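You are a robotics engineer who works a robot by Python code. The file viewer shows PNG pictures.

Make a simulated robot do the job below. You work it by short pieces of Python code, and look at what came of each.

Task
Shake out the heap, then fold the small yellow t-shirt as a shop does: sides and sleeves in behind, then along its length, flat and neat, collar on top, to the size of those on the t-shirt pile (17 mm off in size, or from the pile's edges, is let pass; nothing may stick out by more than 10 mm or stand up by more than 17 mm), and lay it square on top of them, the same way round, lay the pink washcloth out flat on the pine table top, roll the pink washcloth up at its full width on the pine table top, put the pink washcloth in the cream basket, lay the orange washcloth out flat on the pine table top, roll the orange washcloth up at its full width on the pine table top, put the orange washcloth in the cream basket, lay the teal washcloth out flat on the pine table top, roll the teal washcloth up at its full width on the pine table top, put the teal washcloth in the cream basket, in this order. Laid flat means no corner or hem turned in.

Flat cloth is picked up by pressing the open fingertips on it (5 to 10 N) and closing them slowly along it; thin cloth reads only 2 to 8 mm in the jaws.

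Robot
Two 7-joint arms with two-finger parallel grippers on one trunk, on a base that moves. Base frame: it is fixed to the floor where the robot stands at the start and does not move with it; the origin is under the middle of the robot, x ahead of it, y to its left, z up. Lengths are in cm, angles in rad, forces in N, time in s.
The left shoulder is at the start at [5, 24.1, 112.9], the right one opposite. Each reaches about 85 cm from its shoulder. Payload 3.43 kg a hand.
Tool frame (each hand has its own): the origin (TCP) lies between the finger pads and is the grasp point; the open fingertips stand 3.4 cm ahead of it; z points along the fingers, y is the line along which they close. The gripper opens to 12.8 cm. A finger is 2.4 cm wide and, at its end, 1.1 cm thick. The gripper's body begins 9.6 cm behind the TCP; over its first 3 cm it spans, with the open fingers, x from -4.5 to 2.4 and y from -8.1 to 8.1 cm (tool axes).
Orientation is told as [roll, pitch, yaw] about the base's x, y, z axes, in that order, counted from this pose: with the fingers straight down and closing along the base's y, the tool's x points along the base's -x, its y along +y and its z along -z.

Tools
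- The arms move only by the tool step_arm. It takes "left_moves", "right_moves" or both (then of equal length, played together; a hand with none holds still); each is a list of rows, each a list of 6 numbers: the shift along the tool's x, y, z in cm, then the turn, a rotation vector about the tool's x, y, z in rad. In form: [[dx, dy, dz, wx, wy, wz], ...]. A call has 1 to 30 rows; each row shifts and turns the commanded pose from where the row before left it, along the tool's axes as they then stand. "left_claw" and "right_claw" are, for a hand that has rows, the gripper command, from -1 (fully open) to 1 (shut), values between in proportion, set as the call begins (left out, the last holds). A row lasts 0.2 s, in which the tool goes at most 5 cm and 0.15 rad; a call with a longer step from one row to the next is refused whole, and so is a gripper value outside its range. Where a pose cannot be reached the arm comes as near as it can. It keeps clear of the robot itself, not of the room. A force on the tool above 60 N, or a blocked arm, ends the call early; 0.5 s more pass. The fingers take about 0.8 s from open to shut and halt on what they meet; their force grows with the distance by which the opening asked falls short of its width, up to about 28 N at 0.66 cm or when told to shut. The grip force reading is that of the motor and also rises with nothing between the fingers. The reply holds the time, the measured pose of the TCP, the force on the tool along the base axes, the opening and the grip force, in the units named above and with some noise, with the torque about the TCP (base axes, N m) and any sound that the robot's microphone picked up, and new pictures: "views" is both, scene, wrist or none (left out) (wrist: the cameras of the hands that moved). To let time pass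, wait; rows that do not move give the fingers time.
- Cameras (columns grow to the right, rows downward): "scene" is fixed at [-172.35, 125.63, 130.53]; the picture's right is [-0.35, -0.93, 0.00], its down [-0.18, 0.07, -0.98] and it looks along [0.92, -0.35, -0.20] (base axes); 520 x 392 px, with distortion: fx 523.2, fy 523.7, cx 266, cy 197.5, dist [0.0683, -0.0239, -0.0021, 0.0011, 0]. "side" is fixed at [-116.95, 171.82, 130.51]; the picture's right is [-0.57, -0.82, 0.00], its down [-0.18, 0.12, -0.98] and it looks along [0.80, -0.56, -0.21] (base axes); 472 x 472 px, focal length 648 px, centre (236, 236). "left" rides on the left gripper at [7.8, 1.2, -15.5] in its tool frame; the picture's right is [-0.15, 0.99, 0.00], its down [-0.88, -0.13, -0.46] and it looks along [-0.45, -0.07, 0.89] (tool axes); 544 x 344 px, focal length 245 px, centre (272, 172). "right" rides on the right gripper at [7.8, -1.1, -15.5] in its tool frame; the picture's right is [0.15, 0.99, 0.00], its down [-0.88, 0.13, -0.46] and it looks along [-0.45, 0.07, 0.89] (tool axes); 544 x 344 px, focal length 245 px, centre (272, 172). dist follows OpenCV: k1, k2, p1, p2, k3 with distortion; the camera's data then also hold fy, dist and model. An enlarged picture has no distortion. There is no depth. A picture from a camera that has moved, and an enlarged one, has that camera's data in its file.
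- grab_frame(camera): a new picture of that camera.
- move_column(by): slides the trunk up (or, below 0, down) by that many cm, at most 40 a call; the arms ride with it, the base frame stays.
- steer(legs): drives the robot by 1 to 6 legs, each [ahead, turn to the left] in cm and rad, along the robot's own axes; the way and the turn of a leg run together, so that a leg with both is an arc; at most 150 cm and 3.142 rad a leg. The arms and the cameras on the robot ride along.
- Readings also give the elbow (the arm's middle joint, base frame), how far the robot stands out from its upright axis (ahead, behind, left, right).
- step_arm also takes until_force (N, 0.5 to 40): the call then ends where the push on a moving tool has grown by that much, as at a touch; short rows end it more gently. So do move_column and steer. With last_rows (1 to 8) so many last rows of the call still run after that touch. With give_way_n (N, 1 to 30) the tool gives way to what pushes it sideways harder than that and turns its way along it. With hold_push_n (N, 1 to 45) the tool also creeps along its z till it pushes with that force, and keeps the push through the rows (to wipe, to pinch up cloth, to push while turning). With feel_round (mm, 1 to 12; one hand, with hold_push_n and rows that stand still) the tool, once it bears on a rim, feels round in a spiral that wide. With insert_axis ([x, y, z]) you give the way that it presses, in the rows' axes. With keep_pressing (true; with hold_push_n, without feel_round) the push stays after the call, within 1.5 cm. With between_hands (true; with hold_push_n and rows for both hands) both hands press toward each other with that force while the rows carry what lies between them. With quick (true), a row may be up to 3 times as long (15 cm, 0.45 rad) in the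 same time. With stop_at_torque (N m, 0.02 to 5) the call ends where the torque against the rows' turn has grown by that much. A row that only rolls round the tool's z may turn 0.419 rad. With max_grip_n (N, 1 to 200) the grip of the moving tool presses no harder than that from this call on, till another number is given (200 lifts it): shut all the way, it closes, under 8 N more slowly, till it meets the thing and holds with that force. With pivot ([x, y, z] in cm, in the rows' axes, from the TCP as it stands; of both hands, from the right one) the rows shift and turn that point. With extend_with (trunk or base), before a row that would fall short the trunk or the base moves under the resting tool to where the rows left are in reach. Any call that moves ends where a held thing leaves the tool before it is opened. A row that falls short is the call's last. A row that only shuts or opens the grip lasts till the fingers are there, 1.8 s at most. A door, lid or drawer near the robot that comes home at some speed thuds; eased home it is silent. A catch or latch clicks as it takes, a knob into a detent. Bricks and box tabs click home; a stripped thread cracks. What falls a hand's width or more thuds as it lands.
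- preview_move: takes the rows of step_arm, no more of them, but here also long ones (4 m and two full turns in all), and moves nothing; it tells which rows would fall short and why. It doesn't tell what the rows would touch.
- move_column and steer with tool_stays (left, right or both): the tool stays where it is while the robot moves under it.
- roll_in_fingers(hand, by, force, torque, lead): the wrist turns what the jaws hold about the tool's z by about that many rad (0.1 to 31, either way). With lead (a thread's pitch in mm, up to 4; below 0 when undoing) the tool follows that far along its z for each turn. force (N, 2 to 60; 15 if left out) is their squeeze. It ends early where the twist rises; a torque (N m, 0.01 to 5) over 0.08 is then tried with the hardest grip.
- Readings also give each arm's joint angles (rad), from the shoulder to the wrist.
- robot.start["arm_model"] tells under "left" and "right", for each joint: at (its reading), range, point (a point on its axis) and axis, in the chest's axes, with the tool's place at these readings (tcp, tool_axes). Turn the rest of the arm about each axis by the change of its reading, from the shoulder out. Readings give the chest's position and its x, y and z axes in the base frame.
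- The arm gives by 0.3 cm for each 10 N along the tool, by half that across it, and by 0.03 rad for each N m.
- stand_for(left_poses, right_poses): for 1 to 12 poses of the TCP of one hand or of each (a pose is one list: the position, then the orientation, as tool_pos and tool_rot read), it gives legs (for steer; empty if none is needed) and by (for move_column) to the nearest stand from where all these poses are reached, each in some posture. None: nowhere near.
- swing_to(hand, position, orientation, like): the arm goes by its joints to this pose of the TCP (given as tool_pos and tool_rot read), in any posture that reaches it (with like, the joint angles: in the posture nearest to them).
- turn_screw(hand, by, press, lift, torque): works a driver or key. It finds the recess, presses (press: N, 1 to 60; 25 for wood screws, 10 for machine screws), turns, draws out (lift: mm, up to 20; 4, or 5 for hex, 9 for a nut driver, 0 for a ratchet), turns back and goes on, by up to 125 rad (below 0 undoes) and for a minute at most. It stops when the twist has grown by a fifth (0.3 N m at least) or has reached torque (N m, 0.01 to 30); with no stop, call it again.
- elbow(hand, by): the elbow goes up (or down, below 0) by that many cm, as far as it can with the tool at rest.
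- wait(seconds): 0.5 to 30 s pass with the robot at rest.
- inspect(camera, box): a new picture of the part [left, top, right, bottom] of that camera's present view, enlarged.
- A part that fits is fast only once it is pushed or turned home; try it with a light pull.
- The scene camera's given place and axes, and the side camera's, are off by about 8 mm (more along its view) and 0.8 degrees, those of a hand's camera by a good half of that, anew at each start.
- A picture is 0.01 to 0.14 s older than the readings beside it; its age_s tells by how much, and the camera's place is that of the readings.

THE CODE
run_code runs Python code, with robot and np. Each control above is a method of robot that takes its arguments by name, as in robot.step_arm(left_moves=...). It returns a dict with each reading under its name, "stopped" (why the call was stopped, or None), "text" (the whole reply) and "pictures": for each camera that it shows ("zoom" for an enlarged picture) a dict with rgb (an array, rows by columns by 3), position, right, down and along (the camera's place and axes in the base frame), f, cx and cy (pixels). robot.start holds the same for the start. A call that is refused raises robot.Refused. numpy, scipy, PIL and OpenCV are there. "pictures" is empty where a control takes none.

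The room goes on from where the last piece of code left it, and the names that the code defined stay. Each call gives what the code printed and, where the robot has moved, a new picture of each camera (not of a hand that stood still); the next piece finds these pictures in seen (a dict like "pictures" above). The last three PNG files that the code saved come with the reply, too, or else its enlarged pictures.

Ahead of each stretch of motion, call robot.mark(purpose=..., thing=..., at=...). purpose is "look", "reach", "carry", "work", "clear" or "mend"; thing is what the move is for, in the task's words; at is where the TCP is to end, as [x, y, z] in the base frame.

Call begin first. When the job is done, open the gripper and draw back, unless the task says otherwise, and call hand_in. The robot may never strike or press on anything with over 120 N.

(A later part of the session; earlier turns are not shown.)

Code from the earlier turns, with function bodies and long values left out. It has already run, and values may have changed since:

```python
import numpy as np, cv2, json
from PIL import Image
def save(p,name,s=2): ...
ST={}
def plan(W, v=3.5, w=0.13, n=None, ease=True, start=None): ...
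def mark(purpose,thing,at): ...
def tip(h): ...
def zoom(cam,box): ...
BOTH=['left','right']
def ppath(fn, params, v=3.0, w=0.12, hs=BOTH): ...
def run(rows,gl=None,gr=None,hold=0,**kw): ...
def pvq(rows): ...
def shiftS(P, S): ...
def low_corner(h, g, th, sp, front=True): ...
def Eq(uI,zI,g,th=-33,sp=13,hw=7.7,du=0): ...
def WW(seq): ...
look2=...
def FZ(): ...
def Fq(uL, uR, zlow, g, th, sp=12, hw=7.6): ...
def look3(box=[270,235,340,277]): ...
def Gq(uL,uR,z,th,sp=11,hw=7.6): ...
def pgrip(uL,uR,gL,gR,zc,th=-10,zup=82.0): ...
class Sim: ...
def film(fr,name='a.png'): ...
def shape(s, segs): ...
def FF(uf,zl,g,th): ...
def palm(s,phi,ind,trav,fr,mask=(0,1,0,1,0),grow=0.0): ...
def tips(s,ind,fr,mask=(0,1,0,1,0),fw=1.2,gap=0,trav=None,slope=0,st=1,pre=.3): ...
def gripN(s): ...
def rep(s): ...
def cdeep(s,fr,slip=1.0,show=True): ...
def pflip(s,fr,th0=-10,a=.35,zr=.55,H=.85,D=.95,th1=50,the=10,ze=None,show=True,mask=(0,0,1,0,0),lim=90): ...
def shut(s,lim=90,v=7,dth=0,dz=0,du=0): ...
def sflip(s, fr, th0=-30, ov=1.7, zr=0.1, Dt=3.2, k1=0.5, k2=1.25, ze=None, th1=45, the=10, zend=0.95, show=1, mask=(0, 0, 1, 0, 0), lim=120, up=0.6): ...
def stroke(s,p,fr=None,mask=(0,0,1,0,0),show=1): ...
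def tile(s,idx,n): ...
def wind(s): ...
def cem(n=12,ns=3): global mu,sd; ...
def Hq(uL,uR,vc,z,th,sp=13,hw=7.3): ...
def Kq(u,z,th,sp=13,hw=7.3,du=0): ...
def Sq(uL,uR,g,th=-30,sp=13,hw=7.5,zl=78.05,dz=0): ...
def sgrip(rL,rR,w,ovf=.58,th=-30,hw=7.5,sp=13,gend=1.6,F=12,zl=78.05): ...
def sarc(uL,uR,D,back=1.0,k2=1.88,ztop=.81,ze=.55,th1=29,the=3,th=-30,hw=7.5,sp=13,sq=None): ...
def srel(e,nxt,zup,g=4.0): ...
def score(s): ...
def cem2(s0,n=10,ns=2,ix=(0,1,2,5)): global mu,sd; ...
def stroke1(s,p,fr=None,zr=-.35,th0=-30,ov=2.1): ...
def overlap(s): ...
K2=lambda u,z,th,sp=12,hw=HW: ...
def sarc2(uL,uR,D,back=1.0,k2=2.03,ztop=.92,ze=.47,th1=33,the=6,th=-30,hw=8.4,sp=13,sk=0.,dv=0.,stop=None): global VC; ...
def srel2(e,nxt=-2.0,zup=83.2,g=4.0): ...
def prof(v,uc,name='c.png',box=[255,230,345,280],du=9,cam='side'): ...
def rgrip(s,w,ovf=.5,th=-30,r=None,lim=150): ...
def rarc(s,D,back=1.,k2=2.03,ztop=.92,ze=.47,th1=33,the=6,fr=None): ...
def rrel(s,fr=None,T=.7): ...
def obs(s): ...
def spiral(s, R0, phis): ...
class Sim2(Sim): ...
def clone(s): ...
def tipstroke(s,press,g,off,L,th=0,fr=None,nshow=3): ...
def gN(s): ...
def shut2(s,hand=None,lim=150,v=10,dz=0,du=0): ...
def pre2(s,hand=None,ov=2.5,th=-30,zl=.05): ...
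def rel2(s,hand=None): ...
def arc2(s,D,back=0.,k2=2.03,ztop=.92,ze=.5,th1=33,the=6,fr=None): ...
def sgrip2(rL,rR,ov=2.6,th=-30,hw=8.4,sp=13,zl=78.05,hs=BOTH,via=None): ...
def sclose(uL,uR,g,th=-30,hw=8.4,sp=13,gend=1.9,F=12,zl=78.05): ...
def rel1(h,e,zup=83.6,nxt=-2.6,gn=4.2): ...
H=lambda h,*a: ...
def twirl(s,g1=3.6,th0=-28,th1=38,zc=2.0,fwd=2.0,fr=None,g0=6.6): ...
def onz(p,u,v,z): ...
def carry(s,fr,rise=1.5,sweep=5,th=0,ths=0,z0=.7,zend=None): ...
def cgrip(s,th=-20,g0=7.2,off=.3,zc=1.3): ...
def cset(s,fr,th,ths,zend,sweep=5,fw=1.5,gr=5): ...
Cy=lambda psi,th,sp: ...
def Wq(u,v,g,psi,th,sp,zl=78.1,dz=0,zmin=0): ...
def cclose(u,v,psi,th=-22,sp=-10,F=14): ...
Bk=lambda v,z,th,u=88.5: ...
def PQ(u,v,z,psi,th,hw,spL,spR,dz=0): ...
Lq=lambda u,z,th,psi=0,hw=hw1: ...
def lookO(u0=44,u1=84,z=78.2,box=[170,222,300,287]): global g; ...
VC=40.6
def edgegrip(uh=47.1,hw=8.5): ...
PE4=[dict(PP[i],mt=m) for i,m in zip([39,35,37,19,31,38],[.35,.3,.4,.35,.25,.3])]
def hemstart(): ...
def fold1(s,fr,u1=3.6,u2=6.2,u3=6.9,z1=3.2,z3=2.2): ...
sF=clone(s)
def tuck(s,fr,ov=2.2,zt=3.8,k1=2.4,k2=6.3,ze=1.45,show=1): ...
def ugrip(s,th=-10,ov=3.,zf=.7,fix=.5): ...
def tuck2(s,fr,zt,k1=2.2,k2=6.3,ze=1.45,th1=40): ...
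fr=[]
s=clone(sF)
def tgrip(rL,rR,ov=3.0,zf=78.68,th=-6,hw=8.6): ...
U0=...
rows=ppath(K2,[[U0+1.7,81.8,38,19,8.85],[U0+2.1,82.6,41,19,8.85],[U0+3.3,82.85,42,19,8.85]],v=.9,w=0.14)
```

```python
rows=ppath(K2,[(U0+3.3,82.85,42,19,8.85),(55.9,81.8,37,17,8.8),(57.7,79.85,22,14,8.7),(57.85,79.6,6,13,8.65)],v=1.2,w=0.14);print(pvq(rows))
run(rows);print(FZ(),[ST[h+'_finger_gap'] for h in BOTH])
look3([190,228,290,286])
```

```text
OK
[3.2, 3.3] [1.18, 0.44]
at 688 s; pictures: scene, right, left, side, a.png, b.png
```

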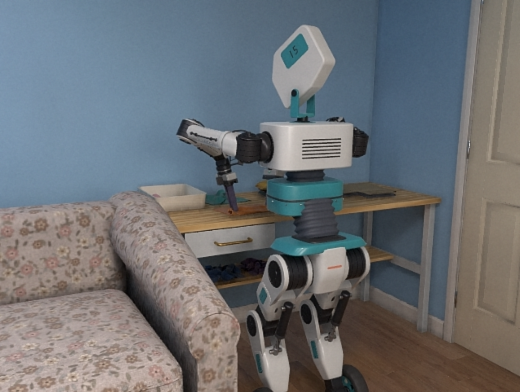

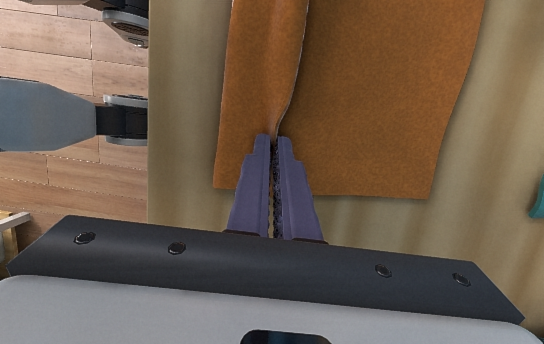

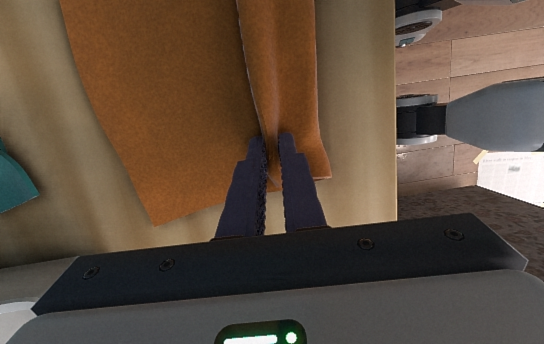

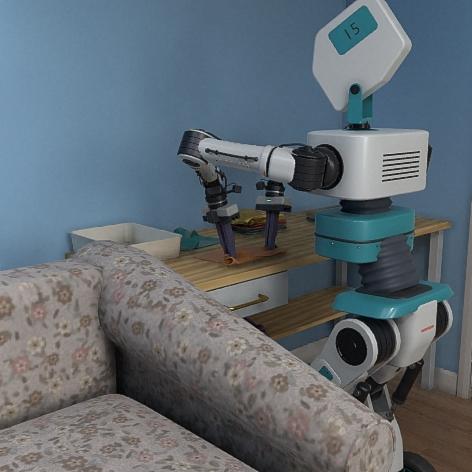

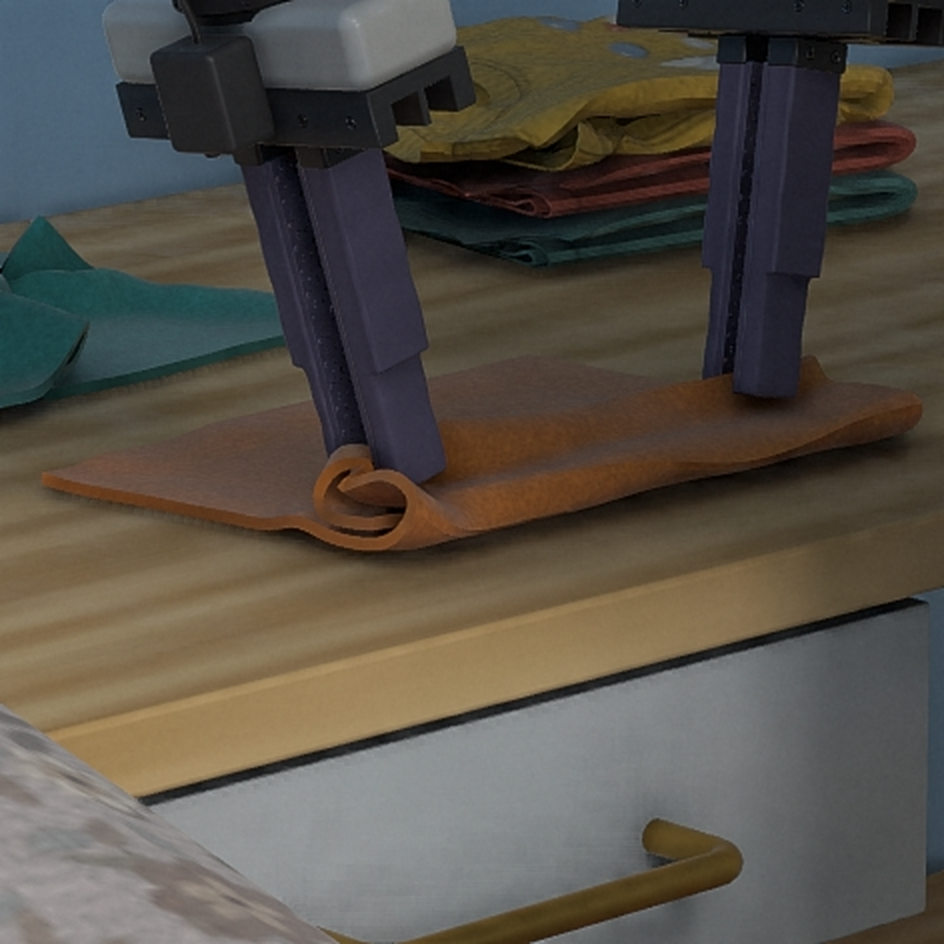

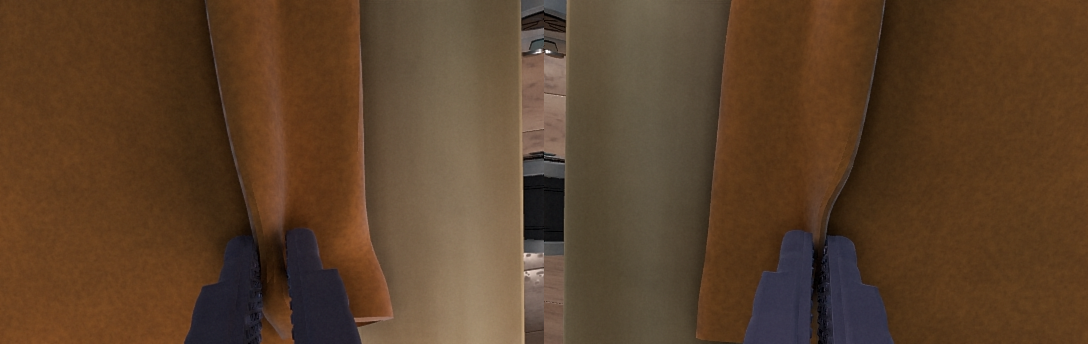

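```python
def rel_both(e,zup=83.2,nxt=-2.4,gn=4.0):
    uL,uR,_,z,the,sp,hw=e
    run(plan(WW([Hq(uL+.9,uR+.9,VC,z+.2,the/2,sp,hw)]),n=2,ease=False),max_grip_n=200,gl=ST['left_finger_gap']+1.6,gr=ST['right_finger_gap']+1.7)
    run(plan(WW([Hq(uL+1.0,uR+1.0,VC,zup-.9,-5,sp,hw)]),n=2,ease=False))
    rows=plan(WW([Hq(uL+nxt,uR+nxt,VC,zup,-26,sp,8.4)]),v=1.8,w=0.145);assert pvq(rows)=='OK',pvq(rows);run(rows,gl=gn,gr=gn)
mark('work','orange washcloth',[54,49.7,86])
rel_both([57.85,57.85,VC,79.6,6,13,8.65],nxt=-3)
look2(48,76,79.0,[190,228,290,286])
```

```text
at 691 s; pictures: scene, right, left, side, a.png, b.png
```

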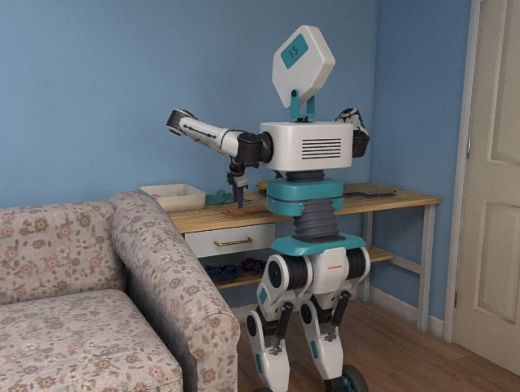

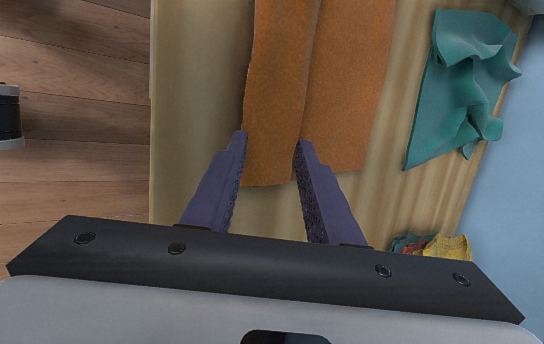

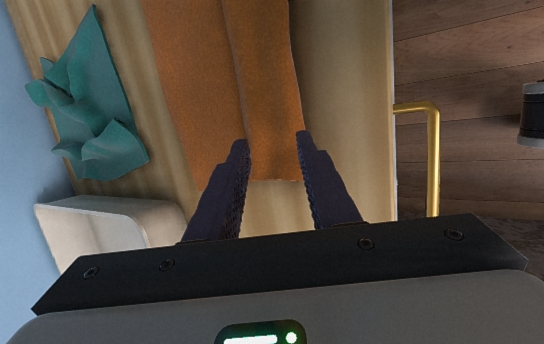

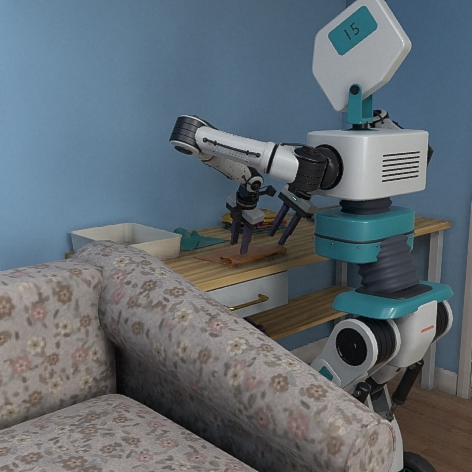

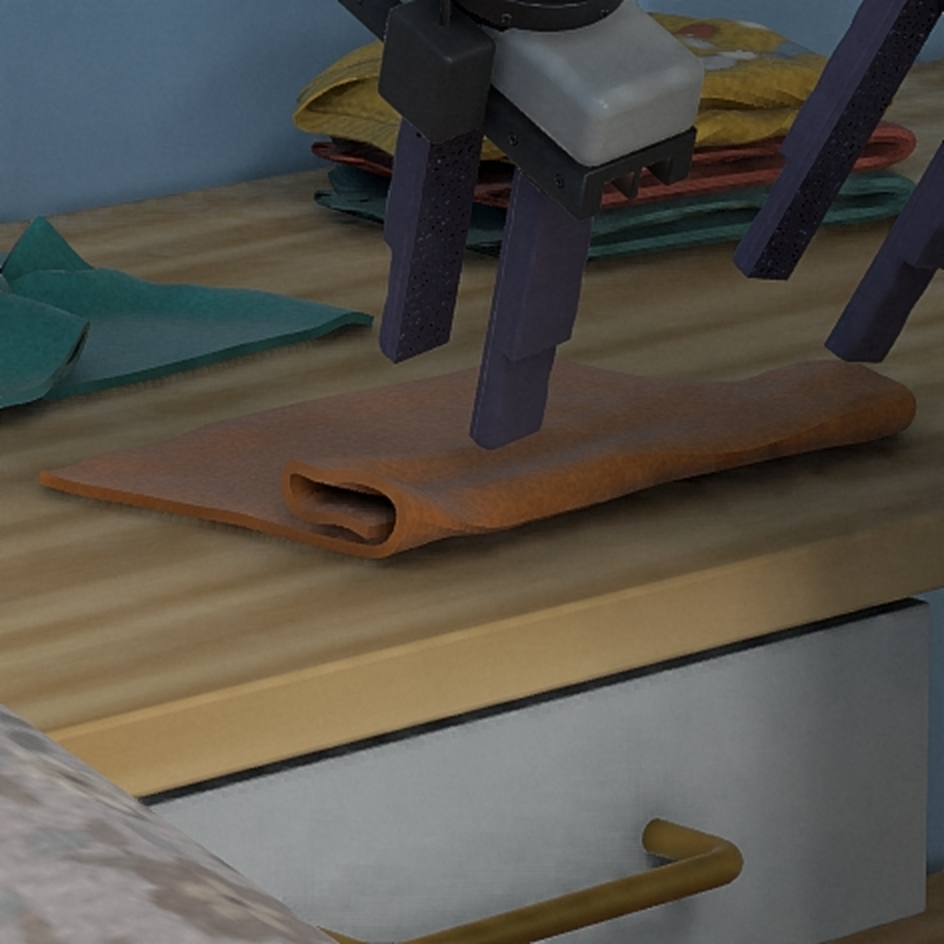

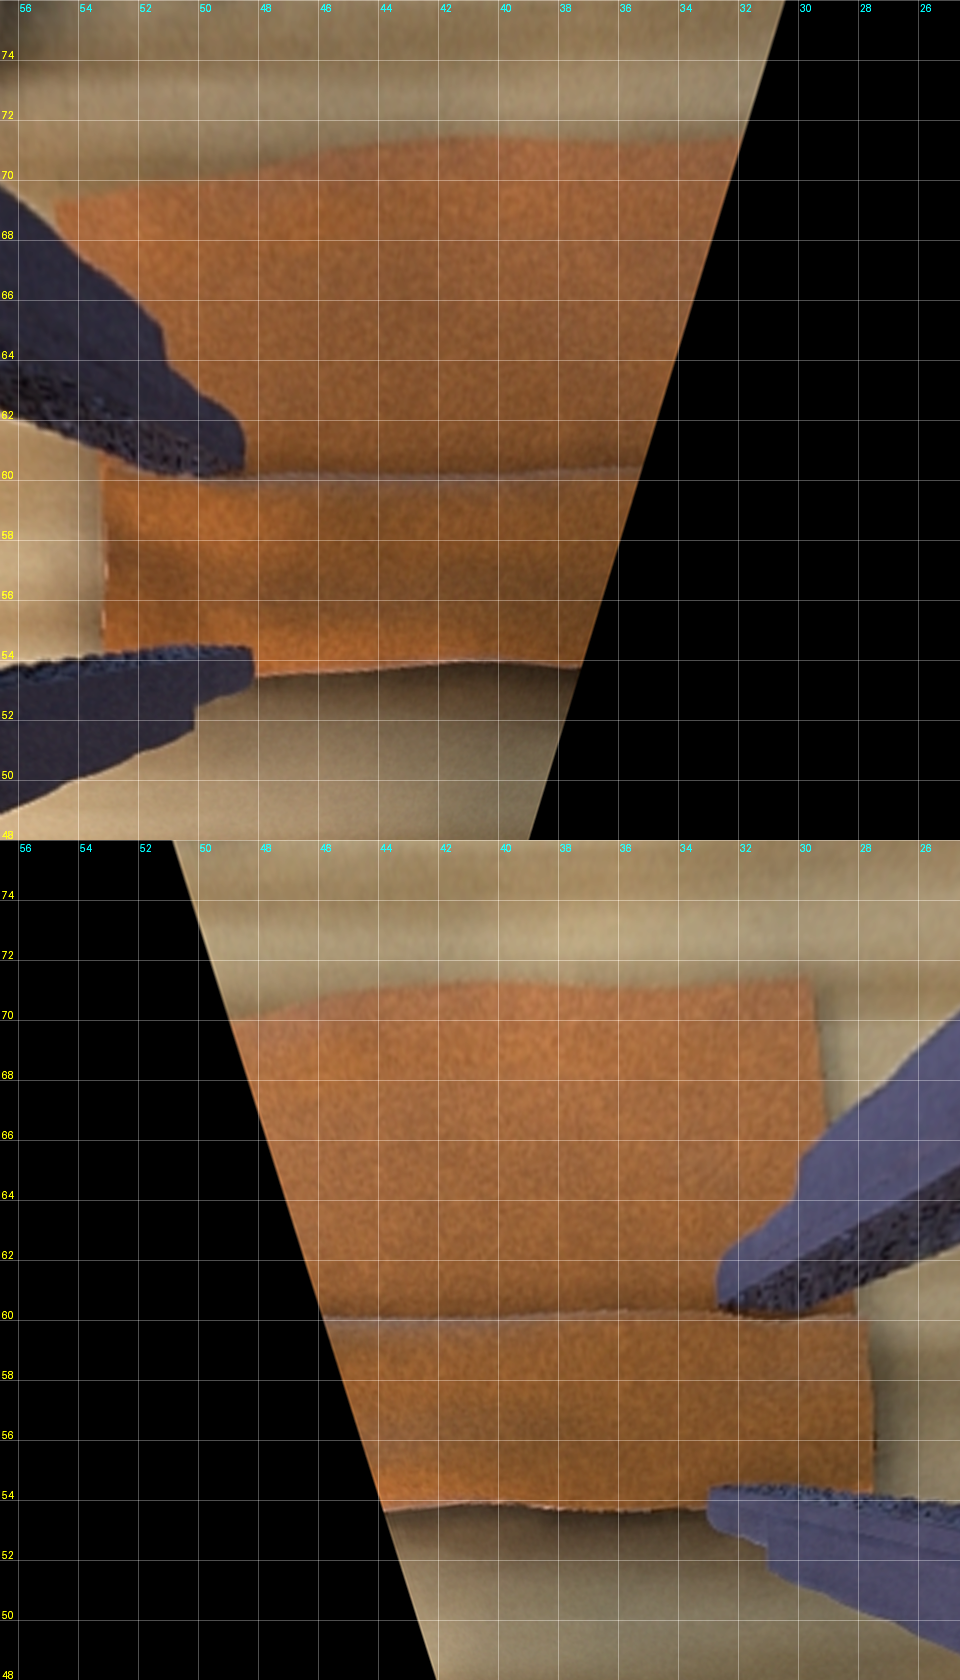

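```python
s=Sim2(PE4);shape(s,[(4.1,0),(2.0,180),(3.9,0),(3.1,180),(16.4,0)]);s.rest(.5);print(s.bx()[:,::2].round(1));sG=clone(s);fr=[s.pic()]
def sq(s,fr,g1,th=0,zl=.5,push=1.):
    r,f,h=s.bx();g0=f-r+.8;c=(r+f)/2;t=np.radians(abs(th));Z=lambda g:zl+(g/2+1.1)*np.sin(t)
    s.put((c,Z(g0)+3,g0,th));s.move((c,Z(g0),g0,th),v=14);s.move((c-(push-.5)*(g0-g1),Z(g1),g1,th),v=6);fr.append(s.pic())
for g1,th,zl,push in [(3.8,0,.5,1.),(3.8,0,.5,.5),(3.3,20,.5,1.),(3.0,0,.5,1.2)]:
    s=clone(sG);sq(s,fr,g1,th,zl,push);u,z,g,t=s.f.T.copy();s.move((u,z+.3,g+1.5,t),(u,z+5,g+1.5,t));s.rest(.5);fr.append(s.pic());print((s.bx()[1]-s.bx()[0])[::2].round(1))
Image.fromarray(np.vstack(fr)).save('c.png')
```

```text
[[-0.1 -0.  -0.1 -0.1 -0.  -0. ]
 [ 5.8  5.8  5.7  5.8  5.8  5.8]
 [ 2.3  2.5  2.6  2.4  2.5  2.5]]
[5.2 5.1 5.  5.4 5.1 5.1]
[5.8 5.6 5.6 5.8 5.7 5.6]
[4.9 4.9 4.9 5.4 5.  4.9]
[4.8 4.8 4.7 5.1 4.8 4.8]
at 691 s; pictures: c.png
```

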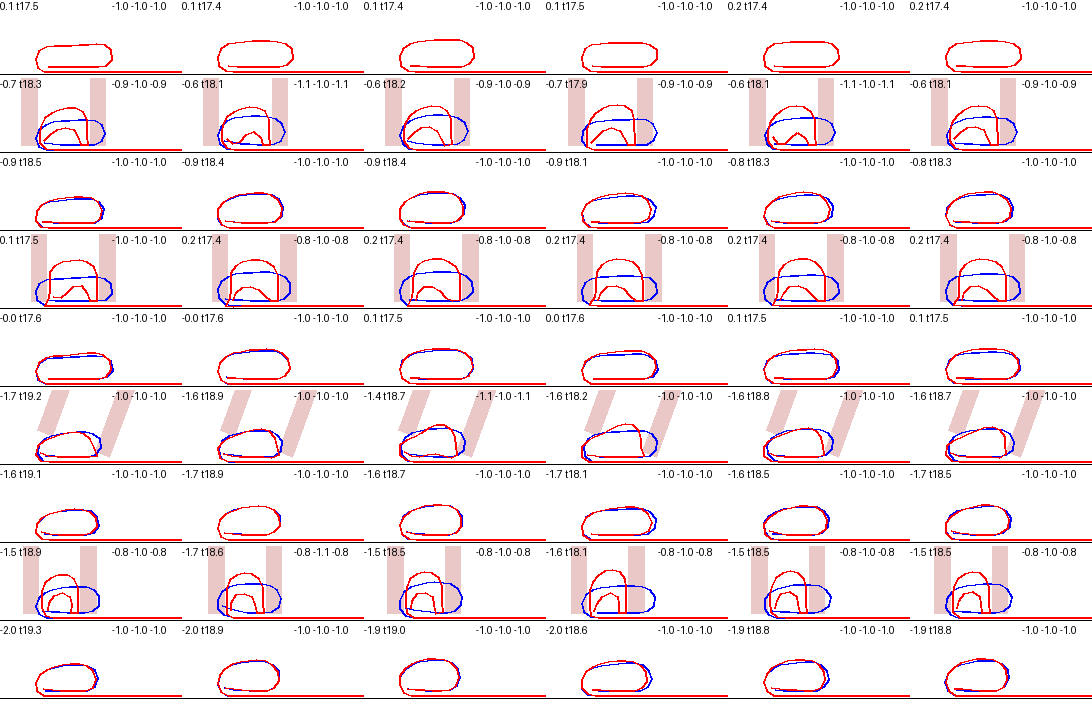

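```python
def tighten(s,fr,x,th=8,g0=.3):
    r,f,h=s.bx();t=np.radians(th);uF=f+.3+2.2+g0;Z=lambda g:.36+(g/2+1.1)*np.sin(t);U=lambda g:uF-(g/2+1.1)*np.cos(t)
    s.put((U(g0),Z(g0)+3,g0,th));s.move((U(g0),Z(g0),g0,th),v=14);s.move((U(g0+x),Z(g0+x),g0+x,th),v=6);fr.append(s.pic())
    g=g0+x-1;s.move((U(g),Z(g)+.5,g,th),(U(g),Z(g)+4,g,th));s.put((0,20,0,0));s.rest(.5);fr.append(s.pic());print(x,(s.bx()[1]-s.bx()[0])[::2].round(1),s.bx()[2][::2].round(1))
fr=[];outs=[]
for x,th in [(2.5,8),(3.5,8),(4.5,6),(3.5,15)]:
    s=clone(sG);tighten(s,fr,x,th);outs.append(s)
Image.fromarray(np.vstack(fr)).save('c.png')
```

```text
2.5 [5.2 5.  5.1 5.7 5.1 5. ] [2.6 2.8 2.9 2.7 2.8 2.8]
3.5 [5.2 5.  5.1 5.6 5.  5. ] [2.6 2.8 2.9 2.7 2.9 2.9]
4.5 [4.8 4.5 4.6 5.4 4.8 4.7] [2.6 2.9 2.9 2.8 2.8 3. ]
3.5 [5.9 5.7 5.7 5.8 5.7 5.7] [2.4 2.8 2.9 2.6 2.8 2.9]
at 691 s; pictures: c.png
```

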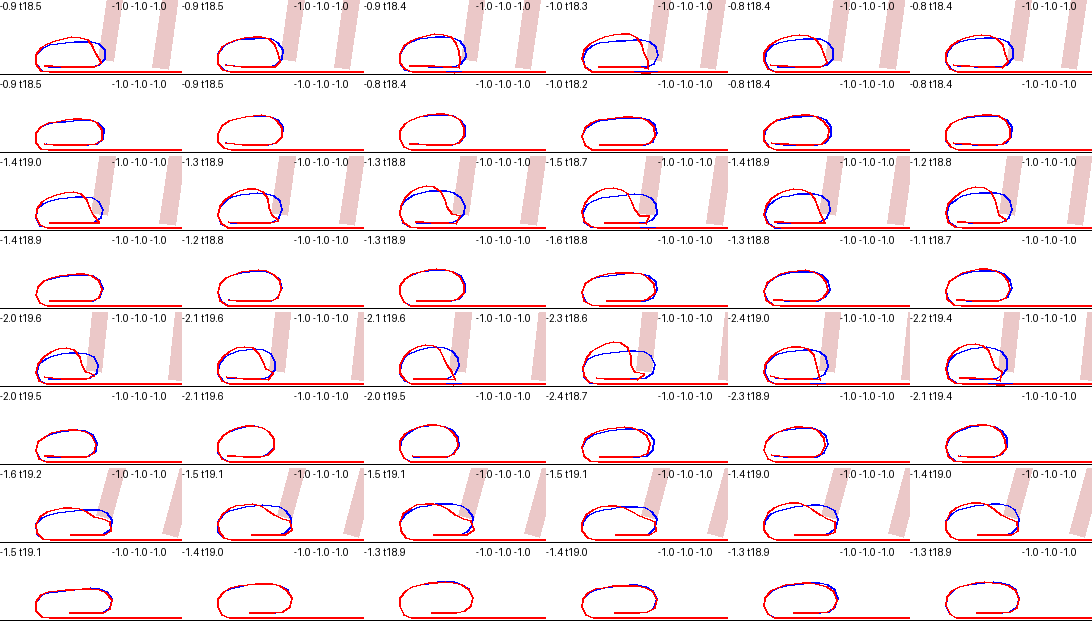

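```python
def tight(fL,fR,x=4.6,th=3,hw=8.0,zl=78.22,zup=82.3):
    F=lambda z,g,d=0:Fq(fL+1.8+d,fR+1.8+d,z,g,th,12,hw)
    rows=plan(WW([F(zup,.3,.2),F(79.6,.3,.1),F(zl,.3)]),v=1.9,w=.145);assert pvq(rows)=='OK',pvq(rows);run(rows,gl=.3,gr=.3,max_grip_n=200);f=[FZ()]
    for gg in np.linspace(.3,.3+x,4)[1:]:
        run(plan(WW([F(zl,gg)]),n=2,ease=False),gl=gg,gr=gg);f.append(FZ())
    print(f,[ST[h+'_finger_gap'] for h in BOTH])
mark('work','orange washcloth',[59.8,49.3,81.8])
tight(60.2,60.25)
look2(46,74,79.0,[190,228,290,286])
```

```text
[[3.7, 3.8], [4.9, 3.1], [4.7, 2.8], [6.7, 3.6]] [4.91, 4.91]
at 696 s; pictures: scene, right, left, side, a.png, b.png
```

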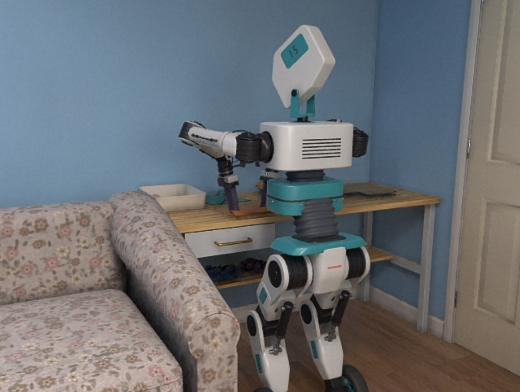

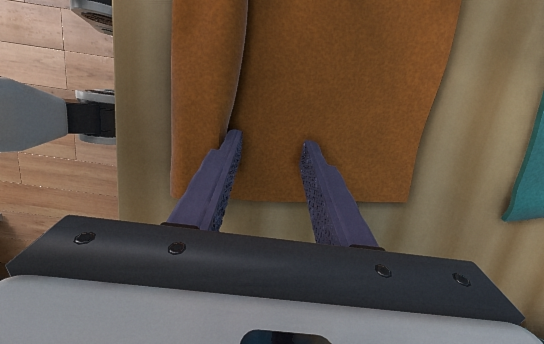

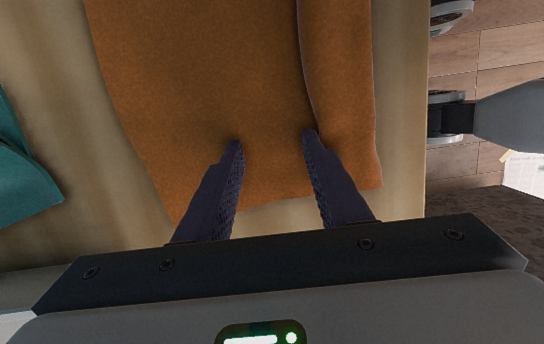

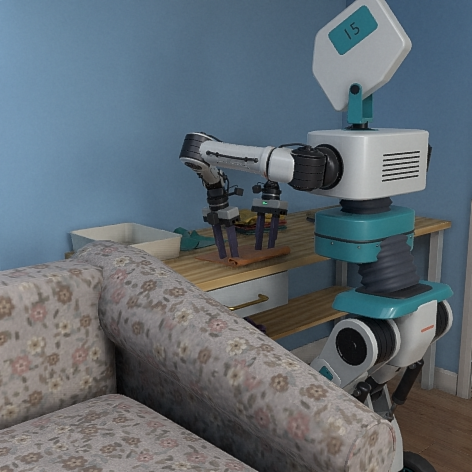

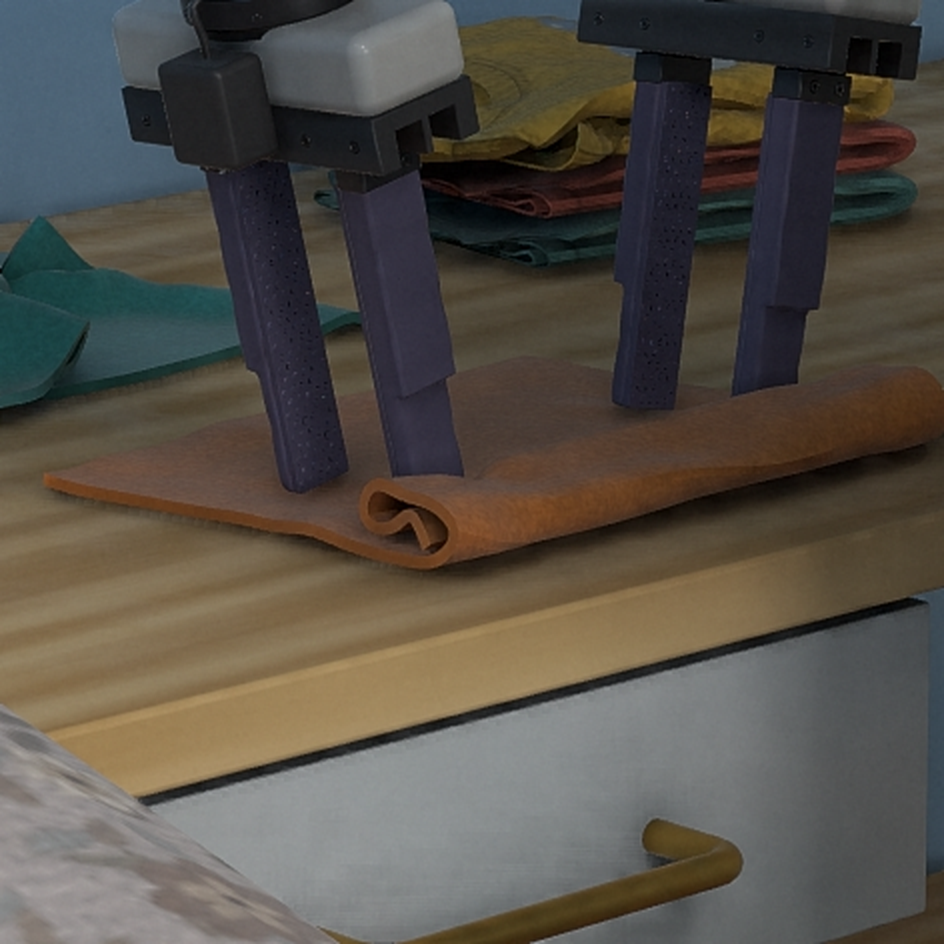

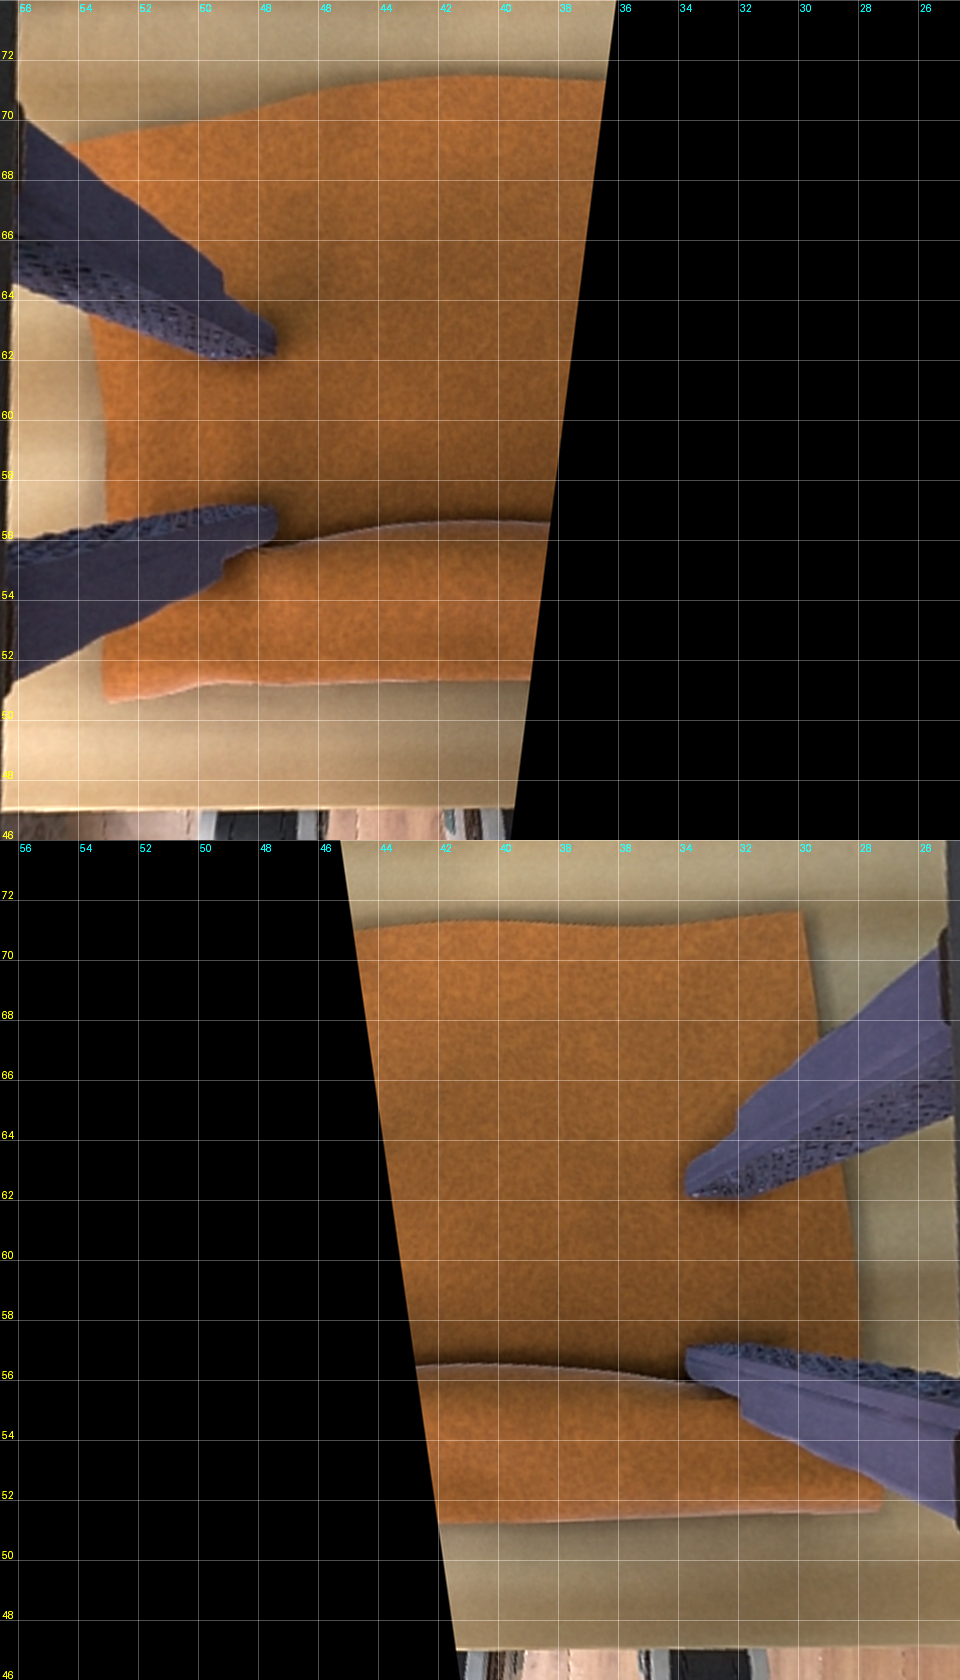

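```python
mark('work','orange washcloth',[51.5,49.8,86])
F_=lambda z,g,d=0:Fq(62+d,62+d,z,g,3,12,8.0)
rows=plan(WW([F_(79.3,4.2,.1),F_(82.2,4.2,-.3),K2(53.4,83.3,-26,13,8.4)]),v=1.9,w=.145);print(pvq(rows));run(rows,gl=4.1,gr=4.1)
look2(46,74,79.2,[195,228,295,286])
```

```text
OK
at 699 s; pictures: scene, right, left, side, a.png, b.png
```

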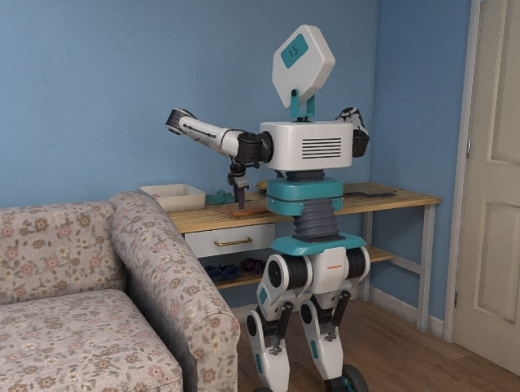

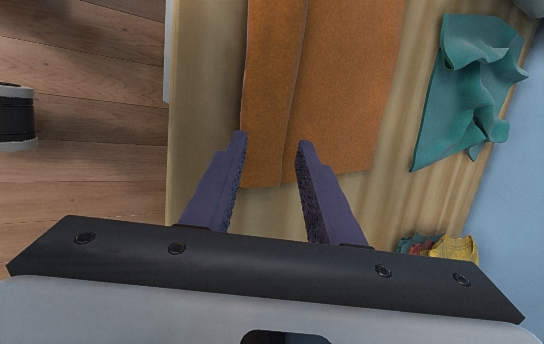

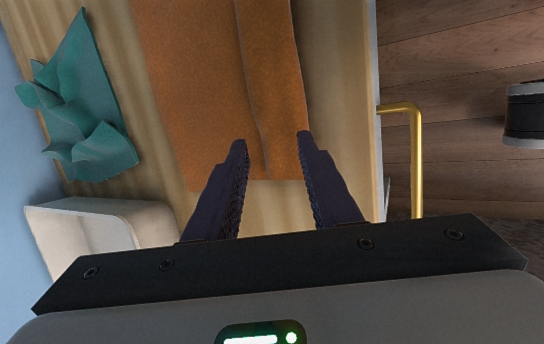

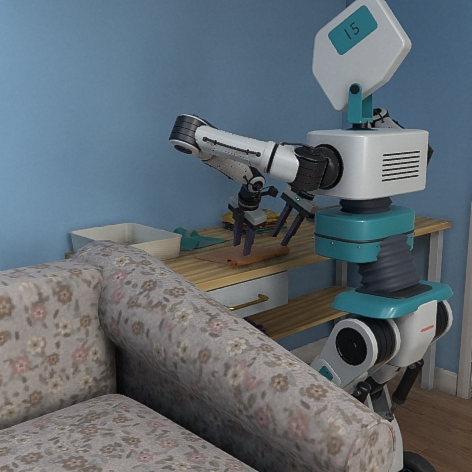

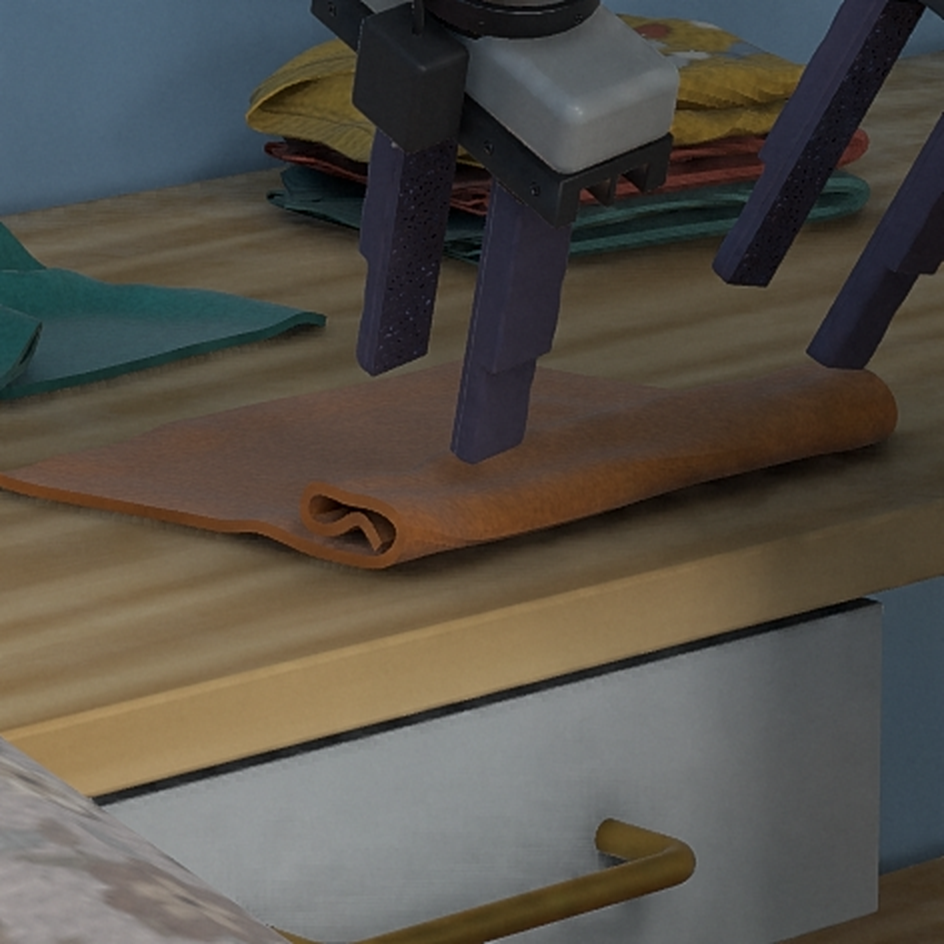

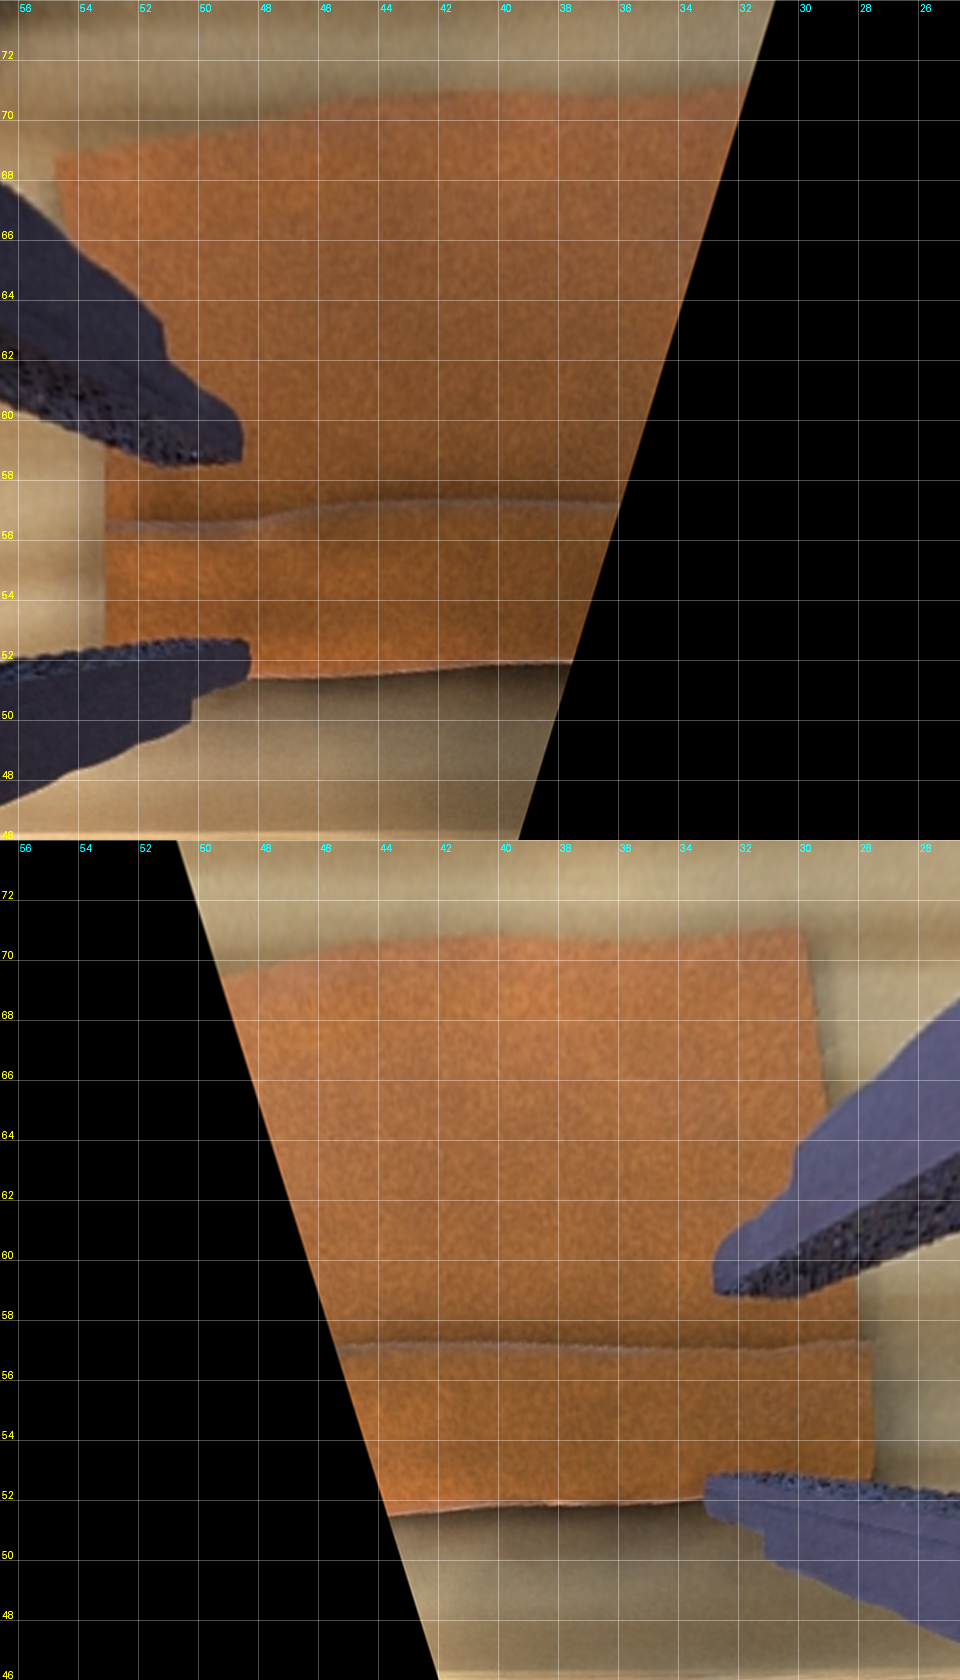

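```python
def gaps_ok(lo=.33): return min(ST[h+'_finger_gap'] for h in BOTH)>lo
mark('work','orange washcloth',[58.8,50,83.2])
uL,uR,g_=sgrip2(51.75,52.3,2.5)
sclose(uL,uR,g_,F=16,gend=1.7)
if gaps_ok():
    e=sarc2(uL,uR,3.8,back=1.5,k2=2.05,ze=.5,sk=.3,dv=.45);print(e)
look2(48,74,79.3,[190,228,290,286])
```

```text
grip [[-0.5, 1.6], [0.5, 1.2], [0.1, 1.8], [2.7, 0.0]] [0.78, 0.53]
arc 15 [3.1, 2.4] [0.44, 0.5]
[58.64, 59.489999999999995, 41.050000000000004, 79.98, 6, 13, 8.4]
at 707 s; pictures: scene, right, left, side, a.png, b.png
```

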